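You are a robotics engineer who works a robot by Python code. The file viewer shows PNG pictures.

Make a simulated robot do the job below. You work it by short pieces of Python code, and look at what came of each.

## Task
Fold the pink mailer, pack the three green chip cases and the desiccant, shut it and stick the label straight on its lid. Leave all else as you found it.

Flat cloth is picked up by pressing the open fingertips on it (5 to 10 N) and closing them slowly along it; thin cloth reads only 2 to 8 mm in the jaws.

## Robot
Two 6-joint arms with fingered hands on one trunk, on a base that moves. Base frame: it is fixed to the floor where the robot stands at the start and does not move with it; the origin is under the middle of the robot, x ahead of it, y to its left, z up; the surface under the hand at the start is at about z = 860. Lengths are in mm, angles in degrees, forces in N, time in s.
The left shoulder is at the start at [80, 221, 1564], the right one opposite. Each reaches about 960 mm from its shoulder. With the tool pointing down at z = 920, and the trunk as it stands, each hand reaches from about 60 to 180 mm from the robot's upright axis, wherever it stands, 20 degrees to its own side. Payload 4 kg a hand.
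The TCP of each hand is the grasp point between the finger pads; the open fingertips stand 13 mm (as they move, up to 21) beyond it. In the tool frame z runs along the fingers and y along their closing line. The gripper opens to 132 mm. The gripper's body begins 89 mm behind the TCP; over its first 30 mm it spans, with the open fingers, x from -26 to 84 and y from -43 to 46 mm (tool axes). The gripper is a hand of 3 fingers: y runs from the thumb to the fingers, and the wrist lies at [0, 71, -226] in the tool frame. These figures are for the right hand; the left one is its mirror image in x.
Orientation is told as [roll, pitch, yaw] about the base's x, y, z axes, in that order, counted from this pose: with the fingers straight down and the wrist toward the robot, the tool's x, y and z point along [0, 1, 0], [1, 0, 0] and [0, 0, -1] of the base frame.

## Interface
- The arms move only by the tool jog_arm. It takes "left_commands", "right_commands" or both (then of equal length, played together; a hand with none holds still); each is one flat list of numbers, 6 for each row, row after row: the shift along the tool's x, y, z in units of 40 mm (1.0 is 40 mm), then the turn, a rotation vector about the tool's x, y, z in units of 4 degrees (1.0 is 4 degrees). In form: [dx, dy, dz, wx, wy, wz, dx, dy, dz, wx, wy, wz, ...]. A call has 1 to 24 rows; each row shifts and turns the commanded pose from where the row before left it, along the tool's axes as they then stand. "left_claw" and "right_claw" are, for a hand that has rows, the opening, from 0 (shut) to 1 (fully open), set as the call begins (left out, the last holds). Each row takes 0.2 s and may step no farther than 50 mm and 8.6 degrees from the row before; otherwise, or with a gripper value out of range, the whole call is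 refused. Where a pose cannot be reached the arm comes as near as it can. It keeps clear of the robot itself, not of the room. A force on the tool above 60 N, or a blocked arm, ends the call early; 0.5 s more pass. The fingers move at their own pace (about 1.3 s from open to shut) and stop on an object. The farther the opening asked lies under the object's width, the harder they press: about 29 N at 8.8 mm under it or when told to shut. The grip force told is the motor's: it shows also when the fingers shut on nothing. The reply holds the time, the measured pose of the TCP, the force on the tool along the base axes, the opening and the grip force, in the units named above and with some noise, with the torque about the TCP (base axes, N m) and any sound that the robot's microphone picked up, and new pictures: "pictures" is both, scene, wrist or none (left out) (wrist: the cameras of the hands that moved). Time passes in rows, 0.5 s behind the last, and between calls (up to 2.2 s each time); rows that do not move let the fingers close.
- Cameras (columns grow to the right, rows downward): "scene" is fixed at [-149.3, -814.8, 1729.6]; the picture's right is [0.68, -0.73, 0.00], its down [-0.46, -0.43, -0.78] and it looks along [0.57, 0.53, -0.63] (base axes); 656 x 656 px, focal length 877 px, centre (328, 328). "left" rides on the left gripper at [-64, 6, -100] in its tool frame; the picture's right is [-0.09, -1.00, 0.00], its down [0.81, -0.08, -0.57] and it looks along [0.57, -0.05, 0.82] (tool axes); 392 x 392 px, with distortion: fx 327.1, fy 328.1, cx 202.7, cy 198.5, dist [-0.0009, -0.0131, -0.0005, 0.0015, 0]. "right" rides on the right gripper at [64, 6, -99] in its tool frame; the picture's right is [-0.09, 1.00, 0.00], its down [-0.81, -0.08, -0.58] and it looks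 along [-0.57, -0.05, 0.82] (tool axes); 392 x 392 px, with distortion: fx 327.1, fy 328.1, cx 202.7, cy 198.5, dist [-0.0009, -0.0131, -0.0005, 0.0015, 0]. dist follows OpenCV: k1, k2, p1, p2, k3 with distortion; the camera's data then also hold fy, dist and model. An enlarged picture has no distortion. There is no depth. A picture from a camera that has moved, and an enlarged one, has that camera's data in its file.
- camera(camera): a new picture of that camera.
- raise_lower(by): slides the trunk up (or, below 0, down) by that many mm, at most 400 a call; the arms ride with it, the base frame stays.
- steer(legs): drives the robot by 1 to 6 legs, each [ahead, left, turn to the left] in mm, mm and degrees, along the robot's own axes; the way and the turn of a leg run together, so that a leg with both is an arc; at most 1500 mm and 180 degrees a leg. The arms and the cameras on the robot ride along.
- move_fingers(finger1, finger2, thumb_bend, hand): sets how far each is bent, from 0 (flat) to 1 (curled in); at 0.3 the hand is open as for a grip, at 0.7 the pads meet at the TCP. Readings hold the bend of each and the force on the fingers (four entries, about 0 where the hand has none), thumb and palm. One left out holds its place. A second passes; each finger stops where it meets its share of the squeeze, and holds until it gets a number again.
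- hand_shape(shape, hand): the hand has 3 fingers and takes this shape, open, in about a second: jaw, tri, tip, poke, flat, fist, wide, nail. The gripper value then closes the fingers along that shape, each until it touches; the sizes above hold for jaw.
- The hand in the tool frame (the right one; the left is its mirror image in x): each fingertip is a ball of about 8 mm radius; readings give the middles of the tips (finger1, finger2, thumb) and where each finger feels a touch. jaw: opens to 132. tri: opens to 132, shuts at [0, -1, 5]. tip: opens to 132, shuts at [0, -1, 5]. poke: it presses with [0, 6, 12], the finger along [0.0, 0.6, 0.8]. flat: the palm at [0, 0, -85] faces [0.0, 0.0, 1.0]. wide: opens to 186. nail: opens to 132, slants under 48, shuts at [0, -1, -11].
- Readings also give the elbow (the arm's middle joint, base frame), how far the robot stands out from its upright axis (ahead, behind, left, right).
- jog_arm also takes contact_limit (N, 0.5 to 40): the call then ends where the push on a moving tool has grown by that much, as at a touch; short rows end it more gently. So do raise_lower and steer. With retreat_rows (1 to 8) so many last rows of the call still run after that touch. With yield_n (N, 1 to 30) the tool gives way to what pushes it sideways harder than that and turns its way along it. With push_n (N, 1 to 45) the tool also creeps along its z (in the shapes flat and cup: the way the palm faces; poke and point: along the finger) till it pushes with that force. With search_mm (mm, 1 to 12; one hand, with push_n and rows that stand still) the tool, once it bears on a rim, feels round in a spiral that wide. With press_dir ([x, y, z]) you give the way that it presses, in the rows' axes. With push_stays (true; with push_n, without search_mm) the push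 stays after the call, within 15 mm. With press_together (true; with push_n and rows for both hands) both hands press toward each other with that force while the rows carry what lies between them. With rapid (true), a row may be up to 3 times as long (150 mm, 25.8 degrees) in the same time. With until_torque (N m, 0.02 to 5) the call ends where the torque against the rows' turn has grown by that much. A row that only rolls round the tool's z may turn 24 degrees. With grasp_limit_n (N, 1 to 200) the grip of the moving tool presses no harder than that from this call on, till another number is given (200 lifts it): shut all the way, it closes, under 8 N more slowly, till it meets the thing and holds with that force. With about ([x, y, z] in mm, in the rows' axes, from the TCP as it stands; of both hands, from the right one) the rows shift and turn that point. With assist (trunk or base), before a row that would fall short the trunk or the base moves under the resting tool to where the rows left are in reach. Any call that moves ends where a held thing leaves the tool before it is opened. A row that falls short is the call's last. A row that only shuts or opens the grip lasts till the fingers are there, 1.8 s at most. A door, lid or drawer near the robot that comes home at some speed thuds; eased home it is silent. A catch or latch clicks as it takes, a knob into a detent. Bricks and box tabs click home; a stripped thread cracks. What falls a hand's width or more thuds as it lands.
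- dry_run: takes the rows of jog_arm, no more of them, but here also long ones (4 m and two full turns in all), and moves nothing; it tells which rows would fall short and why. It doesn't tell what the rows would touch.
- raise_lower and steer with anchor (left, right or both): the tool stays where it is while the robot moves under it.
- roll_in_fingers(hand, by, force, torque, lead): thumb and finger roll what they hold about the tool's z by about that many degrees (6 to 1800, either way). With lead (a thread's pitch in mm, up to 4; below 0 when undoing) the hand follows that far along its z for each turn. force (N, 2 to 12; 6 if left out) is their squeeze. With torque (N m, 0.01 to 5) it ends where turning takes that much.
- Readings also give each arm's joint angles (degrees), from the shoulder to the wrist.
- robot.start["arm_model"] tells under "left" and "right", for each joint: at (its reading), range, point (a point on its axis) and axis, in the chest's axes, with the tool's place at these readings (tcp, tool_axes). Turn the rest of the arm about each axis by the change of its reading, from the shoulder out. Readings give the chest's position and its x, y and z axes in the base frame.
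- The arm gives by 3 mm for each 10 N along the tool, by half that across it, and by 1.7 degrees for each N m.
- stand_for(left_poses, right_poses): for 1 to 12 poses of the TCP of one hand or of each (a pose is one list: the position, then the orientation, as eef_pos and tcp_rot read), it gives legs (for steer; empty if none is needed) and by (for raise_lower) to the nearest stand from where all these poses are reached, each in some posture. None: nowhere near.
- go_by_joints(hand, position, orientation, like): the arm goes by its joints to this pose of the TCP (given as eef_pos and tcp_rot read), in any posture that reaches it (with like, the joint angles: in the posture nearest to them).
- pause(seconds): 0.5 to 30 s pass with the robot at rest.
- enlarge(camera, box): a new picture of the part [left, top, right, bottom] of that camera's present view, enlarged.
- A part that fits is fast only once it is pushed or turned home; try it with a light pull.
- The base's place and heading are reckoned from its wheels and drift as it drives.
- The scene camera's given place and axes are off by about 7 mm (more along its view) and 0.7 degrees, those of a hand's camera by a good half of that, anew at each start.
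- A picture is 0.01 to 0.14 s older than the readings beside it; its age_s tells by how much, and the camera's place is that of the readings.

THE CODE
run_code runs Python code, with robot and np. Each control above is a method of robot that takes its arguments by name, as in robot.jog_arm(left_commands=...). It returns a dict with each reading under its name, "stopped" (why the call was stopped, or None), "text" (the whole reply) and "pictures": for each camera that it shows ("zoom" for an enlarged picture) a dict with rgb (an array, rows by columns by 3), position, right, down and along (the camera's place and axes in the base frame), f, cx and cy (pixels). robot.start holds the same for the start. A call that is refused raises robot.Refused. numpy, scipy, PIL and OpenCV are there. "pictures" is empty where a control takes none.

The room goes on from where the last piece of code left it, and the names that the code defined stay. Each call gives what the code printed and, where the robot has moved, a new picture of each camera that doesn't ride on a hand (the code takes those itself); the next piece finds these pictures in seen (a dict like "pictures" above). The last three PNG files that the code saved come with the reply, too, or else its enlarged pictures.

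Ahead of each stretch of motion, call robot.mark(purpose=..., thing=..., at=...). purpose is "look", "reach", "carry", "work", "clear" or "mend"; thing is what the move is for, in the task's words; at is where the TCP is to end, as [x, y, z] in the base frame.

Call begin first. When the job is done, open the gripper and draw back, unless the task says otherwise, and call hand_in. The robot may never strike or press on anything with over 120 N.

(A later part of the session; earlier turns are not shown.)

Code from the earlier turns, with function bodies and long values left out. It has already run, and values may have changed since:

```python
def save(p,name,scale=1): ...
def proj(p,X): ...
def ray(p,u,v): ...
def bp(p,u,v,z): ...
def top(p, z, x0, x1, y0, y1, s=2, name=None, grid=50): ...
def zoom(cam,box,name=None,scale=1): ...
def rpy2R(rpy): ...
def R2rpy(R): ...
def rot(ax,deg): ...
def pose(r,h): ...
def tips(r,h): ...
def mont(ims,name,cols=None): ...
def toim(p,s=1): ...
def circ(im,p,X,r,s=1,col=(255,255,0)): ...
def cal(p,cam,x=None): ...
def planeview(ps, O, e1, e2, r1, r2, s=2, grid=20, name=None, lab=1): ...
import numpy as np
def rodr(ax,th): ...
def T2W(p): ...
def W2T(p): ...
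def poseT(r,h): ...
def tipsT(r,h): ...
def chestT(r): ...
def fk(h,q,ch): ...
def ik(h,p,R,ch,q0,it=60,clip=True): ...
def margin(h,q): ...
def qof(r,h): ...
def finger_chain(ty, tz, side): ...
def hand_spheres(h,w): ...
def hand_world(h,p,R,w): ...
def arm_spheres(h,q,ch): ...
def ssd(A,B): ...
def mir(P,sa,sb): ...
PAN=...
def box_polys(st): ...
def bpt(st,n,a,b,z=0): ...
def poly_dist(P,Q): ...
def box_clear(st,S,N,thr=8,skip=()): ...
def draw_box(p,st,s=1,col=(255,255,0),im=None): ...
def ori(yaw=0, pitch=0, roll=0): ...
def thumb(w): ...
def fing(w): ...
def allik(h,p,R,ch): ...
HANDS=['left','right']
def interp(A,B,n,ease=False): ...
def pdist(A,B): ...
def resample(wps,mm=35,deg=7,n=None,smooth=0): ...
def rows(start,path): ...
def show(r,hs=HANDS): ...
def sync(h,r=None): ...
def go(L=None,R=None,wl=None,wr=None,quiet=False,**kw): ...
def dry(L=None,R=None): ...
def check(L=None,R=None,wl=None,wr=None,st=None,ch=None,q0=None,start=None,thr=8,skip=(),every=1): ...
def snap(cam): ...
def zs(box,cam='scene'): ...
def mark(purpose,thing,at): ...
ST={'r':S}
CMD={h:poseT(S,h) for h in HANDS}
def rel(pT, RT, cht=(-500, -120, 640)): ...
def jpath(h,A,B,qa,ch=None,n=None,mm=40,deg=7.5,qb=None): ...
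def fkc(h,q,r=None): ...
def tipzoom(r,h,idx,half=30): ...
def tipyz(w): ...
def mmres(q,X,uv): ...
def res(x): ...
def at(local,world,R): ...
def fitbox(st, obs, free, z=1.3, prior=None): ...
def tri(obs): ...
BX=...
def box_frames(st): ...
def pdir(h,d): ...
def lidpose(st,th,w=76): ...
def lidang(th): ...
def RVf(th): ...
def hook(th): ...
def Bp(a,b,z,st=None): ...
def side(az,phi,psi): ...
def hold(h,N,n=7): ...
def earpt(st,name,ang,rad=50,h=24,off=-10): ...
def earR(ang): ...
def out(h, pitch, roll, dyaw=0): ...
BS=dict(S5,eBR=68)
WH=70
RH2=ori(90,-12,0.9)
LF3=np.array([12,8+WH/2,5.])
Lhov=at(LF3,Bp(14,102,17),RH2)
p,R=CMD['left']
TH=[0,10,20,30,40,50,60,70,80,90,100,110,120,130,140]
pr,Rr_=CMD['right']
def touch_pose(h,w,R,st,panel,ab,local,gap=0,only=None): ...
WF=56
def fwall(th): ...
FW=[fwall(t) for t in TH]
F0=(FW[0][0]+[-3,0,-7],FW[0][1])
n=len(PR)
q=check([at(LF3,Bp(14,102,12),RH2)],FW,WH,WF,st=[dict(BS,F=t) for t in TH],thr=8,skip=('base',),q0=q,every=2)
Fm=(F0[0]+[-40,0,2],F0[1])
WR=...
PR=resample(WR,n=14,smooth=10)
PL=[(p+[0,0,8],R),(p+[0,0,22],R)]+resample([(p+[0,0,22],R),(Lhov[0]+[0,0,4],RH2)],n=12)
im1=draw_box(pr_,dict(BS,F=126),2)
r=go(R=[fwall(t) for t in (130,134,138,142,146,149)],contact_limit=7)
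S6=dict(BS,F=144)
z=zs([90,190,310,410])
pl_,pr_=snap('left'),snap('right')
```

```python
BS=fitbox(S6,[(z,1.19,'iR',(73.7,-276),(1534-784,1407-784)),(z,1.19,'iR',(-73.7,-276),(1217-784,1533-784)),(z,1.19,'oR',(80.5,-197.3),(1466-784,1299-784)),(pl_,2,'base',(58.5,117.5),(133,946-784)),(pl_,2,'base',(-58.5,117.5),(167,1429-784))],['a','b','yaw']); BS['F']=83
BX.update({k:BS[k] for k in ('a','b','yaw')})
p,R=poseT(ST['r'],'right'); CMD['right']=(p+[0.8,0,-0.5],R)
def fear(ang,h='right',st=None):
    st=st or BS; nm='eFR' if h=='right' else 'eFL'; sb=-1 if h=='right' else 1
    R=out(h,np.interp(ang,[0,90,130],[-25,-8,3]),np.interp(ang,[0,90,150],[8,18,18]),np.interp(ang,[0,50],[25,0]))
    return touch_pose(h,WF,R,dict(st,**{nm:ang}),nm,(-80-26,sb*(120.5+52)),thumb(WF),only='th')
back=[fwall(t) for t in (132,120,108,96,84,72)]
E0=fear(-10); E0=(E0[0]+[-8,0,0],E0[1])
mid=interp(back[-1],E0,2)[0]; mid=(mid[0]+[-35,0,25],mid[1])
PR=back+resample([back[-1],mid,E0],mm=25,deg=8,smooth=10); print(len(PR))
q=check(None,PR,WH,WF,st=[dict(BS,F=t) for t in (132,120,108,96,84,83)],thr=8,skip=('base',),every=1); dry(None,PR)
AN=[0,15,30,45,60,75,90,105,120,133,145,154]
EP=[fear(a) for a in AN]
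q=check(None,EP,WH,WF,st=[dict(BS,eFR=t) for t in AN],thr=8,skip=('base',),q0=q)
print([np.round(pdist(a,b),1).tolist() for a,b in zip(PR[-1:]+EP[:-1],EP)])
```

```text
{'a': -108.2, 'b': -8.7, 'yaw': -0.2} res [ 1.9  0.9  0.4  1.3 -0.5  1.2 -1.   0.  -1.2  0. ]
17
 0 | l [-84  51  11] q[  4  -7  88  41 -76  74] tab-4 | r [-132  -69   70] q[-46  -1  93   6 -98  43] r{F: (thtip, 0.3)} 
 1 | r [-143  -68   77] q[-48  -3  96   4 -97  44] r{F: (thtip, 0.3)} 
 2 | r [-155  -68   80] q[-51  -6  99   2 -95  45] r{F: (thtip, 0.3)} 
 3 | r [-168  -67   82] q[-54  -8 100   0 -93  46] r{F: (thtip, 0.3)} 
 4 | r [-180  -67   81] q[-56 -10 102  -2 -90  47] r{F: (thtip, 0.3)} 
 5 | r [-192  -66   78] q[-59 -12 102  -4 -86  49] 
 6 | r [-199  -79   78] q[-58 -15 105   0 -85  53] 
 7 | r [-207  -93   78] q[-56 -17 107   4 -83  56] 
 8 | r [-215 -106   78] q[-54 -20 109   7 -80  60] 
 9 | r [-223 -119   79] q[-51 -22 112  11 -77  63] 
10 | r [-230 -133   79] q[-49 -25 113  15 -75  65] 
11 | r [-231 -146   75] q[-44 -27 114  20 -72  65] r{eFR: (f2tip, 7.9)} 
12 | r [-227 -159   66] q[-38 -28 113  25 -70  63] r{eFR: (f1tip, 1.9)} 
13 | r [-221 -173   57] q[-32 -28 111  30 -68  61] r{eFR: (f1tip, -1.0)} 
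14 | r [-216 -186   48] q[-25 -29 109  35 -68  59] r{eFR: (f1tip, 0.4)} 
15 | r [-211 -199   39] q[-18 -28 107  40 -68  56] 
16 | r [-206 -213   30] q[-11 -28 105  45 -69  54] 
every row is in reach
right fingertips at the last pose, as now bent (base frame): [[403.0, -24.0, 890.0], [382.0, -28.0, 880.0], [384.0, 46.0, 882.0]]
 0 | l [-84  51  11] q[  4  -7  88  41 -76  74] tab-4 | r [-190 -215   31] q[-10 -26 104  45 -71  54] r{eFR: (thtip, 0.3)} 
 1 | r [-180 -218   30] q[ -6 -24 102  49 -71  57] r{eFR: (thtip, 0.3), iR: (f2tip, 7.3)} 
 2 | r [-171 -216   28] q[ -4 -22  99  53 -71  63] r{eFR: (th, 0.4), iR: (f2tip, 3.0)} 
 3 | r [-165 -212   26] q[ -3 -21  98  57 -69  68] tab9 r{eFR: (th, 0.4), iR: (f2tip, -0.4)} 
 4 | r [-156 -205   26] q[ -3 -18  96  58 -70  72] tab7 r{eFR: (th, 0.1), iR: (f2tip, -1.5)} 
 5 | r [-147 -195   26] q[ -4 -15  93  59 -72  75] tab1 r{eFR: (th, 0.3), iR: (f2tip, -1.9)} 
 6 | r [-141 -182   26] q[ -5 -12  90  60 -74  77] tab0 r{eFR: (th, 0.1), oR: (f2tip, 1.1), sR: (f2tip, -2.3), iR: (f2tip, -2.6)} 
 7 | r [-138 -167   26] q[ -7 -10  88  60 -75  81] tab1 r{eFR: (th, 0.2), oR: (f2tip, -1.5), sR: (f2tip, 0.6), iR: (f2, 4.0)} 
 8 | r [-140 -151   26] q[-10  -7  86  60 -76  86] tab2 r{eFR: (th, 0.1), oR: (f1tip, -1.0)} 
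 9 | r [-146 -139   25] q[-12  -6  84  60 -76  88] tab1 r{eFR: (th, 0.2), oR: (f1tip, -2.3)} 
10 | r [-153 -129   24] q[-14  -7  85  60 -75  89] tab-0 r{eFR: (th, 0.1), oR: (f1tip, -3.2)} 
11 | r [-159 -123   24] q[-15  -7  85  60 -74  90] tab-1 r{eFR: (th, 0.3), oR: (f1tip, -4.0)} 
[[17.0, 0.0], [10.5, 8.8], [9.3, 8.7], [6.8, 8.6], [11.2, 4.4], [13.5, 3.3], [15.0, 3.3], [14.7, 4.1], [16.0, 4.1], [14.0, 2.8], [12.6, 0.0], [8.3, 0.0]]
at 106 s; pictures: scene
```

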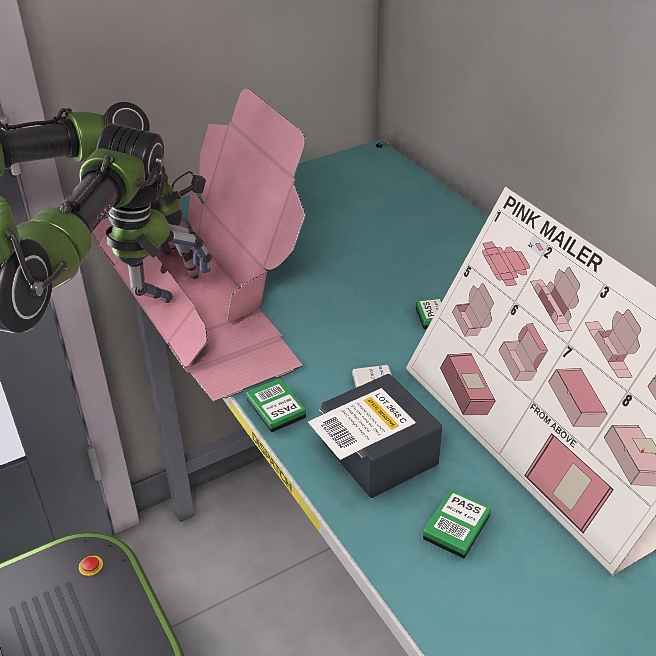

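```python
def fear(ang,h='right',st=None):
    st=st or BS; nm='eFR' if h=='right' else 'eFL'; sb=-1 if h=='right' else 1
    R=out(h,np.interp(ang,[0,90,130],[-22,-8,2]),np.interp(ang,[0,90],[5,9]),np.interp(ang,[0,70],[18,0]))
    return touch_pose(h,WF,R,dict(st,**{nm:ang}),nm,(-80-np.interp(ang,[0,90],[30,26]),sb*(120.5+52)),thumb(WF),only='th')
E0=fear(-8); E0=(E0[0]+[-9,0,0],E0[1])
I=interp(back[-1],E0,4)
PR=back+resample([back[-1],(I[1][0]+[-38,0,28],I[1][1]),(I[2][0]+[-32,-10,14],I[2][1]),E0],mm=25,deg=8,smooth=10); print(len(PR))
q=check(None,PR,WH,WF,st=[dict(BS,F=t) for t in (132,120,108,96,84,83)],thr=10,skip=('base',),every=2)
EP=[fear(a) for a in AN]
q=check(None,EP,WH,WF,st=[dict(BS,eFR=t) for t in AN],thr=8,skip=('base',),q0=q,every=2)
print(max(pdist(a,b)[1] for a,b in zip(PR+EP[:-1],PR[1:]+EP)))
mark('reach','pink mailer',E0[0])
r=go(R=PR); print(tipsT(r,'right').round(1))
z=zs([90,190,310,410]); pl_,pr_=snap('left'),snap('right'); mont([draw_box(pr_,BS,2),draw_box(pl_,BS,2),draw_box(z,BS,1.19)],'a.png',2)
```

```text
17
 0 | l [-84  51  11] q[  4  -7  88  41 -76  74] tab-4 l{oL: (f2, 9.6)} | r [-132  -69   70] q[-46  -1  93   6 -98  43] r{F: (thtip, 0.3)} 
 2 l{oL: (f2, 9.6)} | r [-155  -68   80] q[-51  -6  99   2 -95  45] r{F: (thtip, 0.3)} 
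 4 l{oL: (f2, 9.6)} | r [-180  -67   81] q[-56 -10 102  -2 -90  47] r{F: (thtip, 0.3)} 
 6 l{oL: (f2, 9.6)} | r [-200  -80   79] q[-58 -15 105   0 -85  54] 
 8 l{oL: (f2, 9.6)} | r [-217 -107   81] q[-54 -20 110   7 -81  63] 
10 l{oL: (f2, 9.6)} | r [-234 -134   83] q[-50 -25 114  15 -75  70] 
12 l{oL: (f2, 9.6)} | r [-238 -166   70] q[-40 -29 115  24 -69  70] r{eFR: (f1tip, 7.8)} 
14 l{oL: (f2, 9.6)} | r [-230 -195   52] q[-26 -30 112  34 -67  66] r{eFR: (f1tip, 6.7)} 
16 l{oL: (f2, 9.6)} | r [-209 -214   34] q[-13 -28 106  44 -67  64] 
 0 | l [-84  51  11] q[  4  -7  88  41 -76  74] tab-4 | r [-193 -216   35] q[-12 -26 105  44 -69  64] r{eFR: (thtip, 0.3)} 
 2 | r [-171 -216   34] q[ -8 -21 102  47 -71  70] r{eFR: (th, 0.2)} 
 4 | r [-157 -209   32] q[ -8 -18  99  49 -71  78] r{eFR: (th, 0.4)} 
 6 | r [-141 -188   32] q[-10 -13  95  50 -71  85] r{eFR: (th, 0.1)} 
 8 | r [-138 -156   32] q[-15  -7  90  49 -74  94] r{eFR: (th, 0.2)} 
10 | r [-151 -131   30] q[-19  -7  89  49 -73  98] r{eFR: (th, 0.2)} 
11 | r [-158 -124   30] q[-21  -7  90  49 -71  99] r{eFR: (th, 0.3), oR: (f1tip, 7.4)} 
7.842049695685422
t 110.5 stopped: None {}
  left p [-82.2  52.3  19.4] rpy [-12.2  -1.5  90. ] dcmd [1.4 1.3 8.4] [ 0.6 -0.2  0. ] F [-1.8 -0.5 26.8] M [0.41 0.3  0.16] w 70.2 gf 0.0 ff [0.0, 18.1, 0.1, 0.0, 8.5, 0.1] q [  3.  -8.  91.  40. -77.  75.]
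  right p [-208.8 -214.7   33.2] rpy [ 23.   -2.  -73.5] dcmd [ 0.7 -0.3 -0.8] [ 0.  -0.6 -0.1] F [-0.4 -0.1 -0.4] M [ 0.02 -0.03  0.  ] w 55.8 gf 0.1 ff [0.0, 0.0, 0.0, 0.0, 0.1, 0.0] q [-14. -29. 107.  44. -66.  64.]
  extra {'left_still pressing with': 26, 'left_touch': [None, [16.4, 44.0, 13.8], [5.2, -47.9, 14.0]], "right joints allow a turn about the tool's z of": [50.0, -280.0]}
[[-186.9 -245.6   34.8]
 [-207.  -252.3   24.9]
 [-217.8 -178.9   28. ]]
at 111 s; pictures: scene, a.png
```

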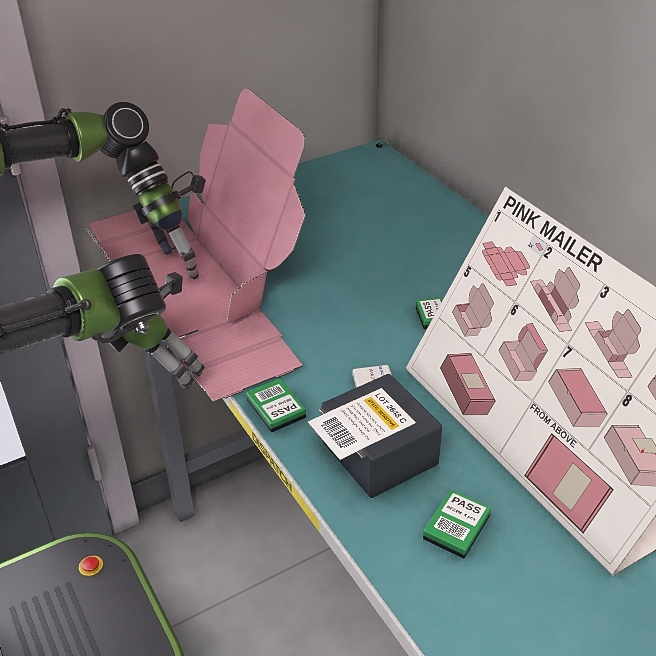

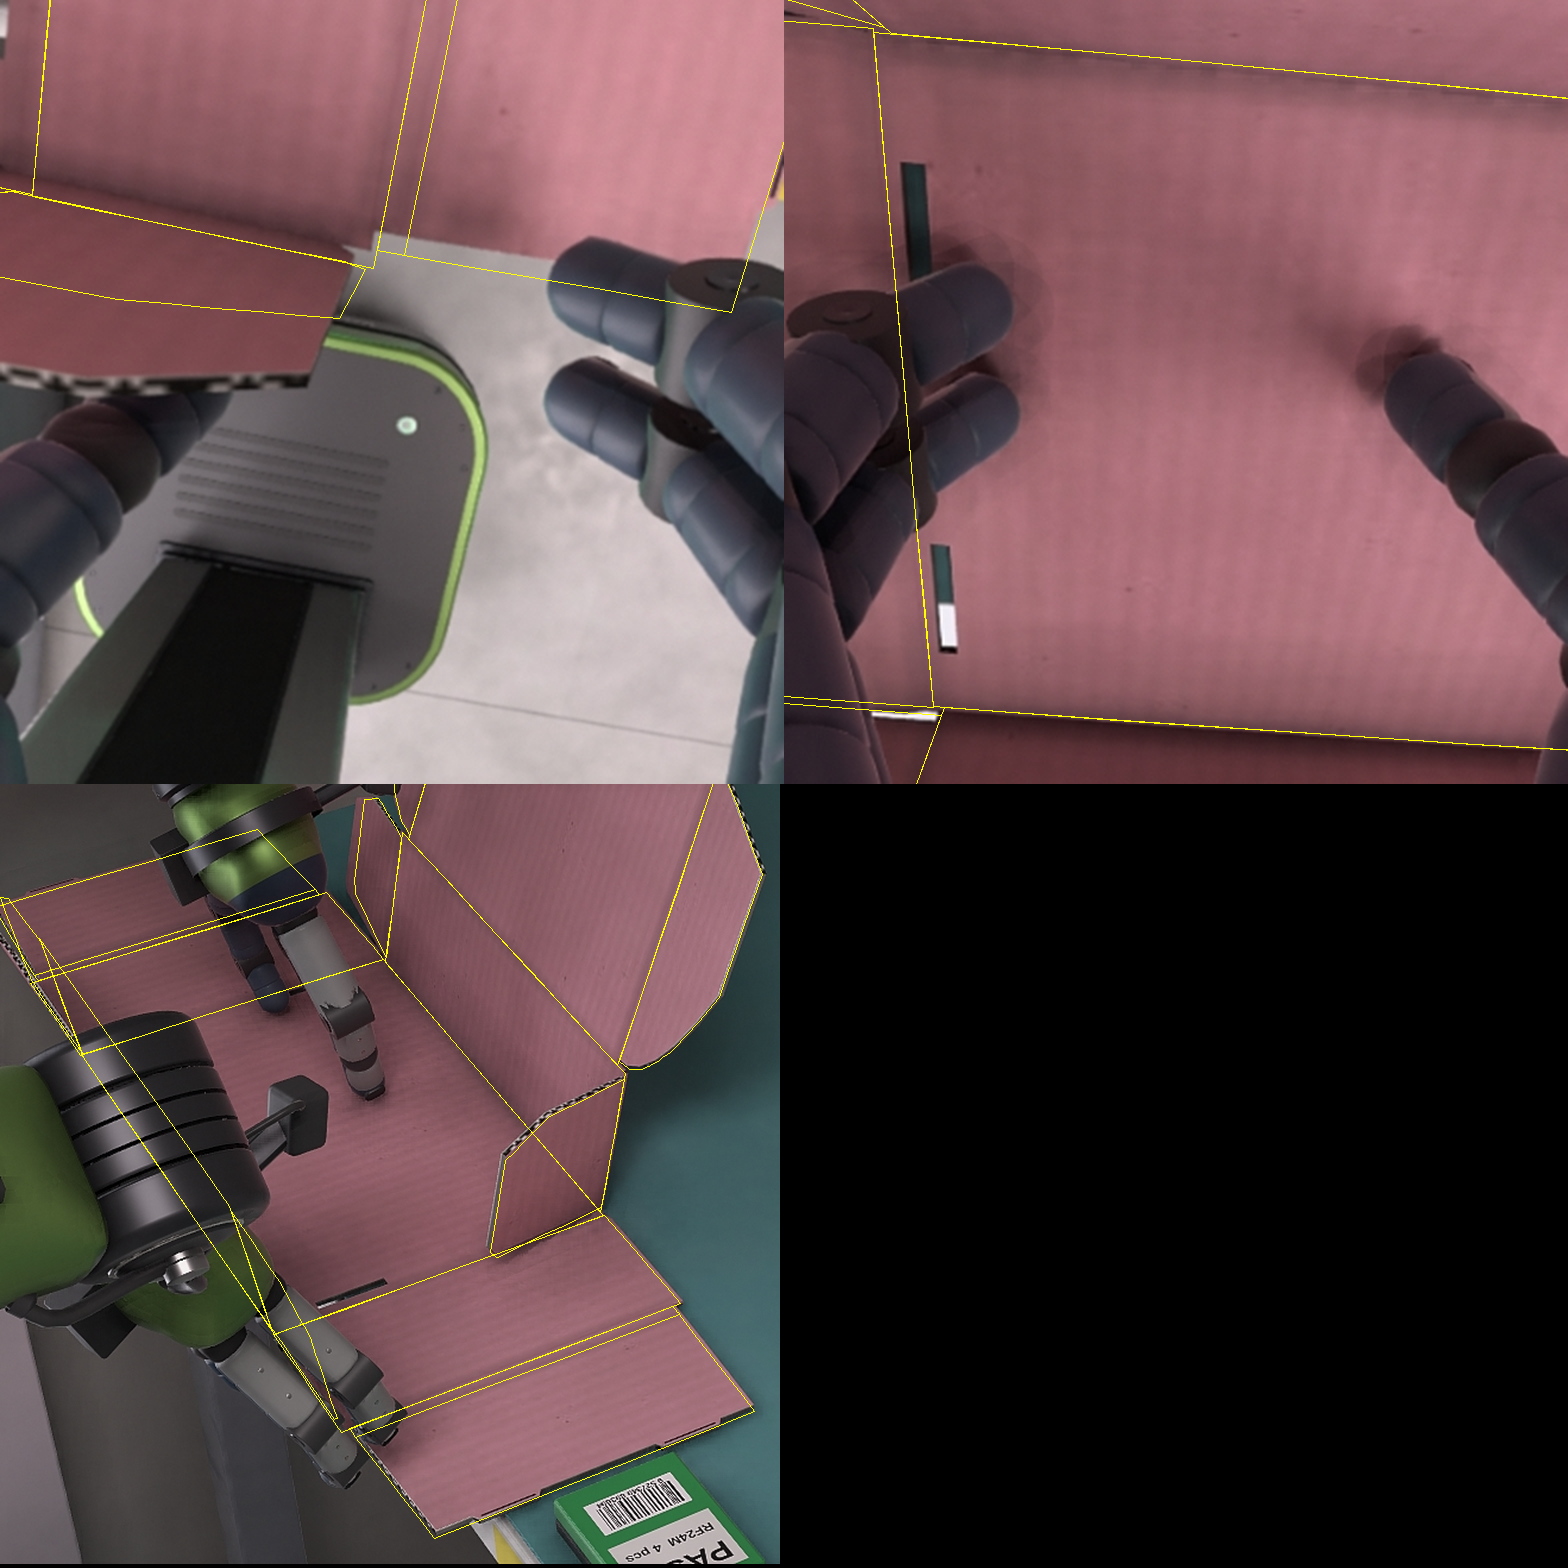

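```python
BS=fitbox(BS,[(pr_,2,'eFR',(-134,-196),(311,380)),(pr_,2,'eFR',(-147,-171),(130,386))],['F','eFR'])
sync('right')
def Fe(a): return np.interp(a,[0,20,60,100,140],[74,82,80,74,67])
AN=[0,14,28,42,56,70,84,98,112,125,136,145,145]
EP=[fear(a,st=dict(BS,F=Fe(a))) for a in AN]
q=check(None,EP,WH,WF,st=[dict(BS,eFR=t,F=Fe(t)) for t in AN],thr=8,skip=('base',),every=3)
mark('work','pink mailer',EP[-1][0])
r=go(R=EP); print(tipsT(r,'right').round(1))
S7=dict(BS,eFR=143,F=67)
z=zs([90,190,310,410]); pl_,pr_=snap('left'),snap('right'); mont([draw_box(pr_,S7,2),draw_box(z,S7,1.19)],'a.png',2)
```

```text
{'F': 73.0, 'eFR': -1.1} res [ 2.6  0.2 -2.  -0. ]
 0 | l [-84  51  11] q[  4  -7  88  41 -76  74] tab-4 | r [-198 -216   32] q[-12 -26 105  44 -68  63] r{eFR: (thtip, 0.3)} 
 3 | r [-167 -215   34] q[ -8 -20 101  48 -71  73] r{eFR: (th, 0.3)} 
 6 | r [-148 -194   37] q[ -9 -15  98  49 -72  85] r{eFR: (th, 0.2)} 
 9 | r [-150 -147   42] q[-17  -8  93  49 -75  97] r{eFR: (th, 0.1)} 
12 | r [-164 -129   38] q[-20  -9  93  49 -73 100] r{eFR: (th, 0.1)} 
t 113.6 stopped: None {}
  left p [-82.2  52.2  19.3] rpy [-12.3  -1.5  90. ] dcmd [1.4 1.2 8.3] [ 0.6 -0.3  0. ] F [-3.1 -1.  28.1] M [0.35 0.28 0.13] w 70.0 gf 0.0 ff [0.0, 18.1, 0.0, 0.1, 9.1, 0.0] q [  3.  -8.  91.  40. -77.  75.]
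  right p [-163.1 -128.9   36.4] rpy [ -1.9   9.  -89.8] dcmd [ 0.5  0.1 -2. ] [ 0.  -0.1  0.2] F [-0.3 -0.9  0.4] M [ 0.01 -0.04 -0.02] w 56.3 gf 0.1 ff [0.0, 0.0, 0.0, 0.1, 0.8, 0.0] q [-20.  -9.  93.  49. -73. 100.]
  extra {'left_still pressing with': 26, 'left_touch': [None, [16.2, 44.6, 12.9], [4.9, -48.0, 13.9]], 'right_touch': [None, None, [-5.1, -40.9, 13.8]], "right joints allow a turn about the tool's z of": [50.0, -70.0]}
[[-151.7 -163.6   26. ]
 [-175.1 -164.    25.9]
 [-163.4  -91.6   38.1]]
at 114 s; pictures: scene, a.png
```

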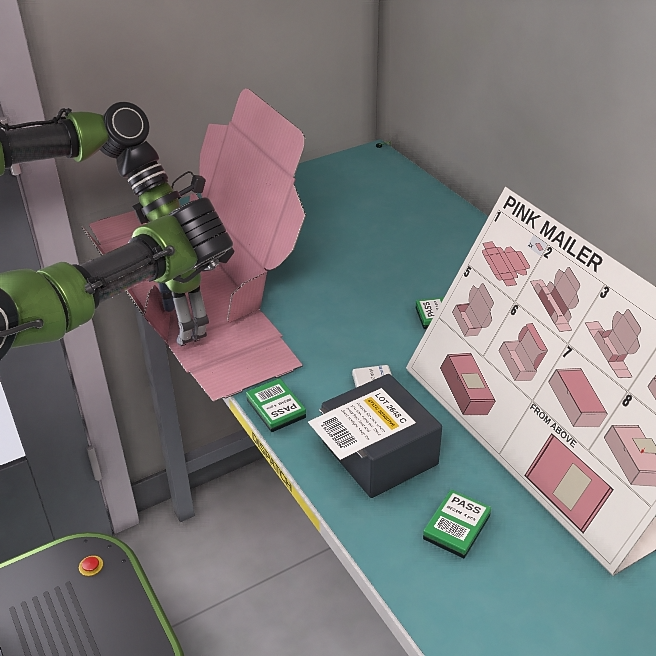

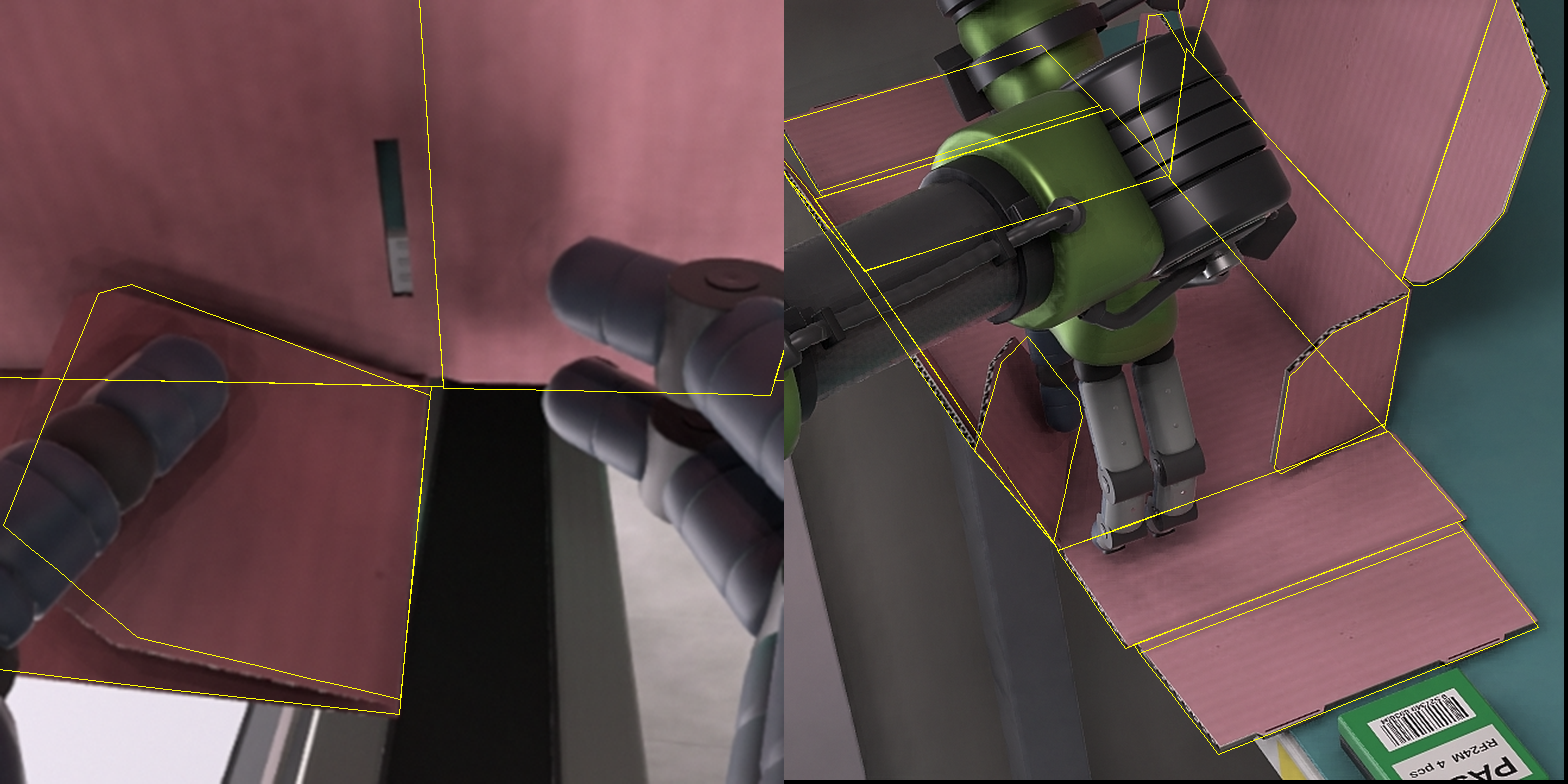

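```python
BS.update(F=73,eFR=80)
def flap(th,h='right',st=None):
    st=st or BS; n='R' if h=='right' else 'L'; sb=-1 if h=='right' else 1
    R=out(h,np.interp(th,[0,35,88],[-46,-42,-14]),np.interp(th,[0,88],[20,22]))
    a=np.interp(th,[0,30,60,88],[-67,-64,-42,-6]); rad=np.interp(th,[0,45,88],[57,62,124])
    return touch_pose(h,WS,R,dict(st,**{'o'+n:th}),('o' if rad<80 else 'i')+n,(a,sb*(123.5+rad)),thumb(WS),only='th')
WS=WF
rel_=[fear(a,st=dict(BS,F=Fe(a))) for a in (130,114,98,82,68)]
G0=flap(0); G0=(G0[0]+[-2,0,-7],G0[1]); Gm=(G0[0]+[-36,0,4],G0[1])
I=interp(rel_[-1],Gm,3)
PR=rel_+resample([rel_[-1],(rel_[-1][0]+[-22,-24,8],I[0][1]),(np.array([Gm[0][0]-2,Gm[0][1],36]),I[1][1]),Gm],mm=20,deg=8,smooth=10); print(len(PR))
q=check(None,PR,WH,WF,st=[dict(BS,eFR=t) for t in (130,114,98,82,80)],thr=10,skip=('base',),every=1); dry(None,PR+[G0])
TH=list(range(0,89,8)); GP=[flap(t) for t in TH]
q=check(None,[G0]+GP,WH,WF,st=[dict(BS,oR=t,eFR=90,eBR=88) for t in [0]+TH],thr=8,skip=('base',),q0=q)
print([tuple((P[0]+P[1]@thumb(WF)).round()) for P in [G0]+GP])
```

```text
13
 0 | l [-84  51  11] q[  4  -7  88  41 -76  74] tab-4 l{oL: (f2, 9.6)} | r [-154 -142   41] q[-17  -8  92  49 -75  99] r{eFR: (th, -2.2)} 
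 1 l{oL: (f2, 9.6)} | r [-145 -160   41] q[-15 -10  94  49 -74  94] r{eFR: (th, -0.3)} 
 2 l{oL: (f2, 9.6)} | r [-144 -180   39] q[-12 -12  96  49 -73  89] r{eFR: (th, 0.4)} 
 3 l{oL: (f2, 9.6)} | r [-148 -196   37] q[ -9 -15  98  49 -71  84] r{eFR: (th, -0.5)} 
 4 l{oL: (f2, 9.6)} | r [-155 -206   34] q[ -8 -17  99  49 -70  81] r{eFR: (th, 8.0)} 
 5 l{oL: (f2, 9.6)} | r [-168 -220   39] q[ -4 -23 102  54 -67  72] 
 6 l{oL: (f2, 9.6)} | r [-183 -229   41] q[  0 -28 103  60 -63  61] 
 7 l{oL: (f2, 9.6)} | r [-202 -227   39] q[  0 -33 103  67 -58  51] 
 8 l{oL: (f2, 9.6)} | r [-218 -225   32] q[  0 -35 100  76 -54  38] 
 9 l{oL: (f2, 9.6)} | r [-218 -224   13] q[  1 -34  94  83 -53  29] 
10 l{oL: (f2, 9.6)} | r [-218 -224   -6] q[  1 -33  87  89 -53  20] 
11 l{oL: (f2, 9.6)} | r [-217 -224  -25] q[  1 -30  80  96 -54  11] 
12 l{oL: (f2, 9.6)} | r [-217 -224  -44] q[  2 -27  72 102 -55   1] 
every row is in reach
right fingertips at the last pose, as now bent (base frame): [[409.0, -46.0, 803.0], [394.0, -36.0, 787.0], [420.0, 26.0, 821.0]]
 0 | l [-84  51  11] q[  4  -7  88  41 -76  74] tab-4 | r [-181 -224  -48] q[  1 -23  69 102 -55   3] r{oR: (th, 6.3)} 
 1 | r [-179 -224  -41] q[  1 -24  71 101 -54   5] r{oR: (th, 0.1)} 
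 2 | r [-178 -230  -35] q[  4 -24  73  96 -57   8] r{oR: (th, 0.1)} 
 3 | r [-177 -234  -28] q[  7 -25  76  93 -59  12] r{oR: (th, 0.1)} 
 4 | r [-176 -237  -19] q[  9 -26  79  90 -60  15] r{oR: (th, 0.4), sR: (th, 5.3)} 
 5 | r [-174 -239  -10] q[ 10 -26  82  87 -62  19] r{oR: (th, 0.0), sR: (th, 3.2), iR: (th, 4.7)} 
 6 | r [-168 -240    0] q[ 10 -26  85  83 -63  26] tab-17 r{oR: (th, 0.1), sR: (th, -0.4), iR: (th, -0.7)} 
 7 | r [-162 -233   21] q[  8 -26  91  78 -64  37] tab3 r{oR: (th, 0.1), sR: (th, -3.7), iR: (th, -9.6)} 
 8 | r [-156 -221   49] q[  4 -26  98  73 -65  49] r{oR: (th, 0.3), sR: (th, -4.2), iR: (th, -10.2)} 
 9 | r [-148 -239   56] q[ 10 -23  99  69 -74  54] r{iR: (th, 0.3)} 
10 | r [-137 -227   78] q[  7 -21 102  66 -75  64] r{iR: (th, 0.5)} 
11 | r [-126 -208   98] q[  2 -18 104  64 -77  74] r{iR: (th, 0.3)} 
12 | r [-116 -188  115] q[ -2 -15 105  63 -78  82] r{iR: (th, 0.4)} 
[(np.float64(-178.0), np.float64(-189.0), np.float64(-38.0)), (np.float64(-176.0), np.float64(-189.0), np.float64(-31.0)), (np.float64(-175.0), np.float64(-194.0), np.float64(-25.0)), (np.float64(-174.0), np.float64(-199.0), np.float64(-17.0)), (np.float64(-174.0), np.float64(-202.0), np.float64(-9.0)), (np.float64(-171.0), np.float64(-204.0), np.float64(0.0)), (np.float64(-166.0), np.float64(-204.0), np.float64(11.0)), (np.float64(-160.0), np.float64(-198.0), np.float64(31.0)), (np.float64(-154.0), np.float64(-185.0), np.float64(60.0)), (np.float64(-146.0), np.float64(-204.0), np.float64(66.0)), (np.float64(-135.0), np.float64(-191.0), np.float64(88.0)), (np.float64(-125.0), np.float64(-172.0), np.float64(109.0)), (np.float64(-115.0), np.float64(-153.0), np.float64(125.0))]
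at 114 s; pictures: scene
```

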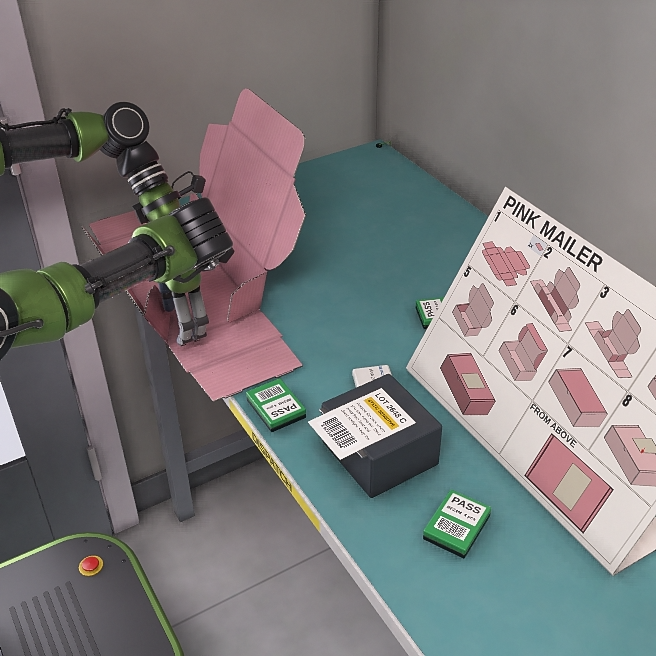

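```python
def touch_pose(h,w,R,st,panel,ab,local,gap=0,only=None,also=()):
    FF=box_frames(st); Fr=FF[panel]; nrm=Fr[0][:,2]; base=Fr[0]@np.array([ab[0],ab[1],0.])+Fr[1]
    S_,N=hand_spheres(h,w)
    if only: S_=S_[[n.startswith(only) for n in N]]
    Q=(S_[:,:3]-np.asarray(local))@R.T
    for off in np.arange(-8,-70,-0.5):
        if min((poly_dist(PAN[n][3],(Q+base+nrm*off-FF[n][1])@FF[n][0])-S_[:,3]-1.4).min() for n in (panel,)+tuple(also))>=gap: break
    return at(local,base+nrm*off,R)
def flap(th,h='right',st=None):
    st=st or BS; n='R' if h=='right' else 'L'; sb=-1 if h=='right' else 1
    R=out(h,np.interp(th,[0,40,88],[-54,-46,-14]),np.interp(th,[0,88],[18,22]),np.interp(th,[40,75],[-12,0]))
    a=np.interp(th,[0,36,60,88],[-68,-67,-48,-6]); rad=np.interp(th,[0,30,60,88],[56,60,92,124])
    return touch_pose(h,WS,R,dict(st,**{'o'+n:th}),'o'+n,(a,sb*(123.5+rad)),thumb(WS),only='th',also=('s'+n,'i'+n))
G0=flap(0); G0=(G0[0]+[-2,0,-7],G0[1]); Gm=(G0[0]+[-34,0,4],G0[1])
I=interp(rel_[-1],Gm,3)
PR=rel_+resample([rel_[-1],(rel_[-1][0]+[-22,-24,8],I[0][1]),(np.array([Gm[0][0]-2,Gm[0][1],36]),I[1][1]),Gm],mm=20,deg=8,smooth=10); print(len(PR))
q=check(None,PR,WH,WF,st=[dict(BS,eFR=t) for t in (130,114,98,82,80)],thr=10,skip=('base','oL'),every=2); dry(None,PR+[G0])
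GP=[flap(t) for t in TH]
q=check(None,[G0]+GP,WH,WF,st=[dict(BS,oR=t,eFR=90,eBR=88) for t in [0]+TH],thr=8,skip=('base','oL'),q0=q)
for P in [G0]+GP[:8]: print((P[0]+P[1]@thumb(WF)).round(),(P[0]+P[1]@(fing(WF)+[12,0,0])).round())
```

```text
14
 0 | l [-84  51  11] q[  4  -7  88  41 -76  74] tab-4 | r [-154 -142   41] q[-17  -8  92  49 -75  99] r{eFR: (th, -2.2)} 
 2 | r [-144 -180   39] q[-12 -12  96  49 -73  89] r{eFR: (th, 0.4)} 
 4 | r [-155 -206   34] q[ -8 -17  99  49 -70  81] r{eFR: (th, 8.0)} 
 6 | r [-176 -228   42] q[ -1 -28 103  61 -60  63] 
 8 | r [-211 -223   38] q[ -4 -36 100  81 -48  41] 
10 | r [-222 -221    8] q[-10 -35  88 109 -42  12] 
12 | r [-221 -221  -28] q[-18 -30  72 136 -44 -14] 
13 | r [-221 -221  -46] q[-24 -26  62 151 -49 -27] 
every row is in reach
right fingertips at the last pose, as now bent (base frame): [[399.0, -40.0, 797.0], [388.0, -26.0, 780.0], [419.0, 27.0, 823.0]]
 0 | l [-84  51  11] q[  4  -7  88  41 -76  74] tab-4 | r [-187 -221  -50] q[-14 -22  59 138 -52 -19] r{oR: (th, 6.7)} 
 1 | r [-185 -221  -43] q[-13 -23  62 137 -50 -18] r{oR: (th, 0.1)} 
 2 | r [-185 -226  -37] q[ -8 -24  66 128 -51 -10] r{oR: (th, 0.3)} 
 3 | r [-184 -230  -29] q[ -3 -25  70 120 -52  -4] r{oR: (th, 0.1)} 
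 4 | r [-184 -233  -21] q[  0 -27  73 114 -53   3] r{oR: (th, 0.2), sR: (th, 6.3)} 
 5 | r [-184 -236  -10] q[  4 -28  78 108 -55   9] r{oR: (th, 0.3), sR: (th, 3.5), iR: (th, 5.5)} 
 6 | r [-181 -241    6] q[  7 -30  83 101 -56  17] r{oR: (th, 2.7), sR: (th, 1.1), iR: (th, 0.3)} 
 7 | r [-174 -247   22] q[ 12 -29  90  88 -61  30] r{iR: (th, 0.2)} 
 8 | r [-166 -250   39] q[ 13 -28  95  79 -66  41] r{iR: (th, 0.3)} 
 9 | r [-155 -242   61] q[ 11 -27 100  72 -70  52] r{iR: (th, 0.0)} 
10 | r [-141 -228   83] q[  7 -23 104  67 -73  63] r{iR: (th, 0.2)} 
11 | r [-128 -208  101] q[  2 -19 105  64 -76  73] r{iR: (th, 0.3)} 
12 | r [-116 -188  115] q[ -2 -15 105  63 -78  82] r{iR: (th, 0.4)} 
[-179. -188.  -36.] [-180. -257.  -62.]
[-177. -188.  -29.] [-178. -257.  -55.]
[-177. -193.  -22.] [-178. -262.  -49.]
[-176. -197.  -14.] [-178. -266.  -41.]
[-176. -200.   -6.] [-178. -269.  -33.]
[-176. -203.    5.] [-178. -272.  -23.]
[-173. -208.   21.] [-174. -276.   -7.]
[-166. -213.   35.] [-166. -282.    9.]
[-160. -215.   51.] [-157. -284.   27.]
at 114 s; pictures: scene
```

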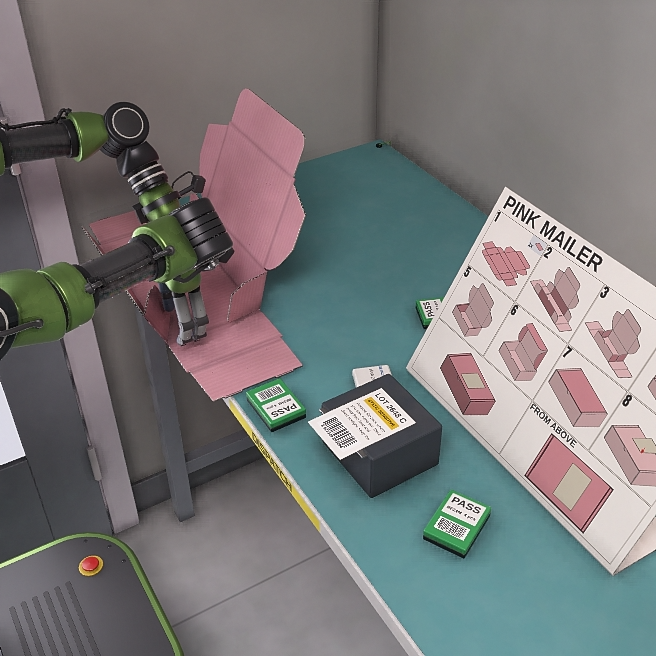

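```python
mark('reach','pink mailer',G0[0])
r=go(R=PR); sync('right')
r=go(R=resample([CMD['right'],(Gm[0]+[12,0,-4],Gm[1]),G0],n=3)); print(tipsT(r,'right').round(1))
z=zs([90,190,310,410]); pl_,pr_=snap('left'),snap('right'); mont([draw_box(pr_,BS,2),draw_box(z,BS,1.19)],'a.png',2)
```

```text
t 117.1 stopped: None {}
  left p [-82.3  52.1  19.4] rpy [-12.2  -1.6  89.9] dcmd [1.3 1.2 8.4] [ 0.7 -0.2 -0.1] F [-1.1 -0.8 25.7] M [0.42 0.24 0.16] w 70.3 gf 0.1 ff [0.0, 17.9, 0.0, 0.0, 8.2, 0.0] q [  3.  -8.  91.  40. -77.  75.]
  right p [-220.  -221.7  -48.5] rpy [ 50.8  27.5 -97.9] dcmd [ 0.6 -0.8 -2.2] [-0.   0.1  0.1] F [ 0.4 -0.7 -0.4] M [ 0.01 -0.01  0.01] w 55.8 gf 0.1 ff [0.0, 0.1, 0.0, 0.0, 0.0, 0.0] q [-24. -26.  62. 151. -50. -27.]
  extra {'left_still pressing with': 26, 'left_touch': [None, [16.1, 44.8, 14.0], [4.6, -48.1, 14.5]], "right joints allow a turn about the tool's z of": [0.0, -340.0]}
t 118.2 stopped: None {}
  left p [-82.2  52.3  19.3] rpy [-12.1  -1.8  90.1] dcmd [1.4 1.3 8.3] [ 0.9 -0.1  0.1] F [-0.7 -1.1 26.6] M [0.59 0.3  0.13] w 70.2 gf 0.2 ff [0.0, 20.1, 0.0, 0.0, 6.2, 0.0] q [  3.  -8.  91.  40. -77.  75.]
  right p [-185.3 -218.7  -49.7] rpy [ 51.   27.6 -97.9] dcmd [1.3 2.2 0.6] [ 0.1 -0.1  0. ] F [0.  0.6 0. ] M [-0.01 -0.03  0.01] w 55.8 gf 0.0 ff [0.0, 0.0, 0.0, 0.0, 0.0, 0.0] q [-15. -22.  60. 139. -51. -20.]
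  extra {'left_still pressing with': 26, 'left_touch': [None, [15.9, 44.0, 14.2], [4.3, -49.9, 14.4]], "right joints allow a turn about the tool's z of": [10.0, -320.0]}
[[-179.5 -254.4  -61. ]
 [-192.3 -244.2  -77.7]
 [-176.  -184.6  -35.2]]
at 118 s; pictures: scene, a.png
```

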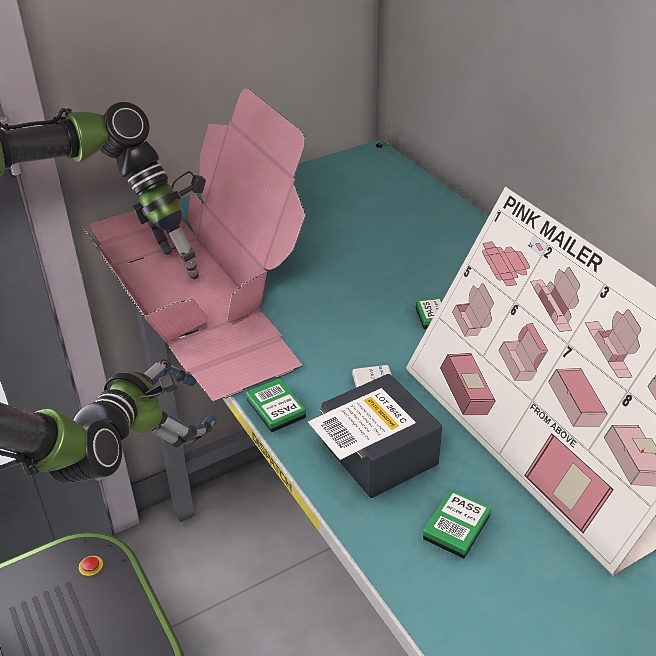

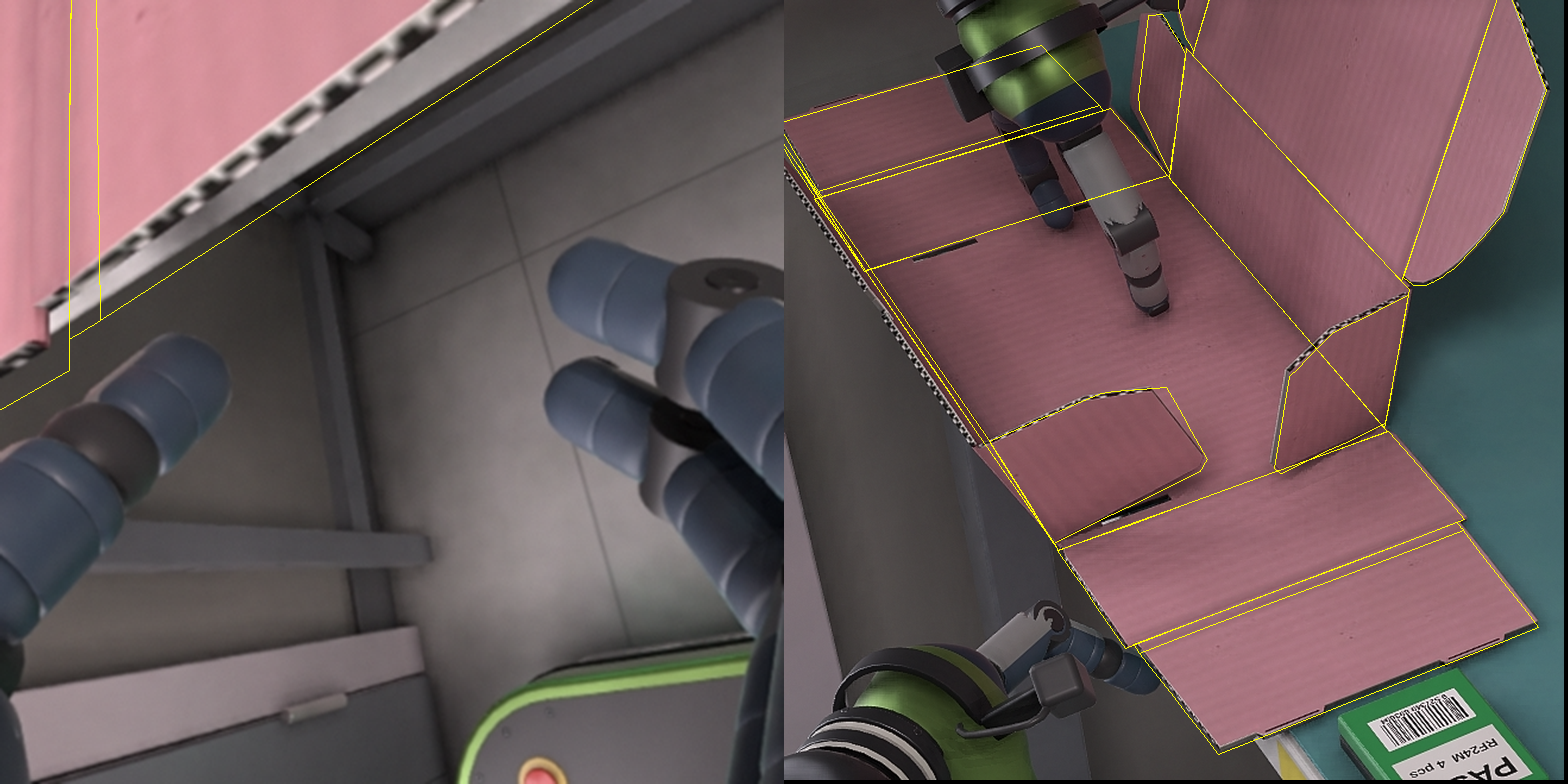

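```python
sync('right'); BS.update(F=68,eFR=81)
TH=list(np.linspace(0,88,15)); GP=[flap(t) for t in TH]
GP=[(p+[2*max(0,1-i/6),0,0],R) for i,(p,R) in enumerate(GP)]
mark('work','pink mailer',GP[-1][0])
r=go(R=GP[:9])
S7=dict(BS,oR=TH[8]); z=zs([90,190,310,410]); pr_=snap('right'); im=[draw_box(pr_,S7,2),draw_box(z,S7,1.19)]
mont(im,'a.png',2)
```

```text
t 120.6 stopped: None {}
  left p [-82.   52.1  19.3] rpy [-12.2  -1.5  90.1] dcmd [1.6 1.2 8.3] [ 0.6 -0.2  0.1] F [-1.  -0.1 25.4] M [0.38 0.26 0.2 ] w 70.3 gf 0.1 ff [0.0, 17.8, 0.0, 0.1, 8.0, 0.0] q [  3.  -8.  91.  40. -77.  75.]
  right p [-173.2 -250.7   25.2] rpy [ 36.7  25.4 -97.1] dcmd [-1.8 -2.2 -0.9] [-0.1 -0.3  0.1] F [-3.  -0.4 -1.1] M [-0.03 -0.15  0.12] w 56.4 gf 0.2 ff [0.0, 0.0, 0.0, 0.0, 2.7, 0.0] q [ 14. -30.  91.  84. -64.  32.]
  extra {'left_still pressing with': 26, 'left_touch': [None, [15.8, 44.7, 14.4], [4.6, -48.1, 13.8]], 'right_touch': [None, None, [5.7, -58.6, -30.2]], "right joints allow a turn about the tool's z of": [50.0, -280.0]}
at 121 s; pictures: scene, a.png
```

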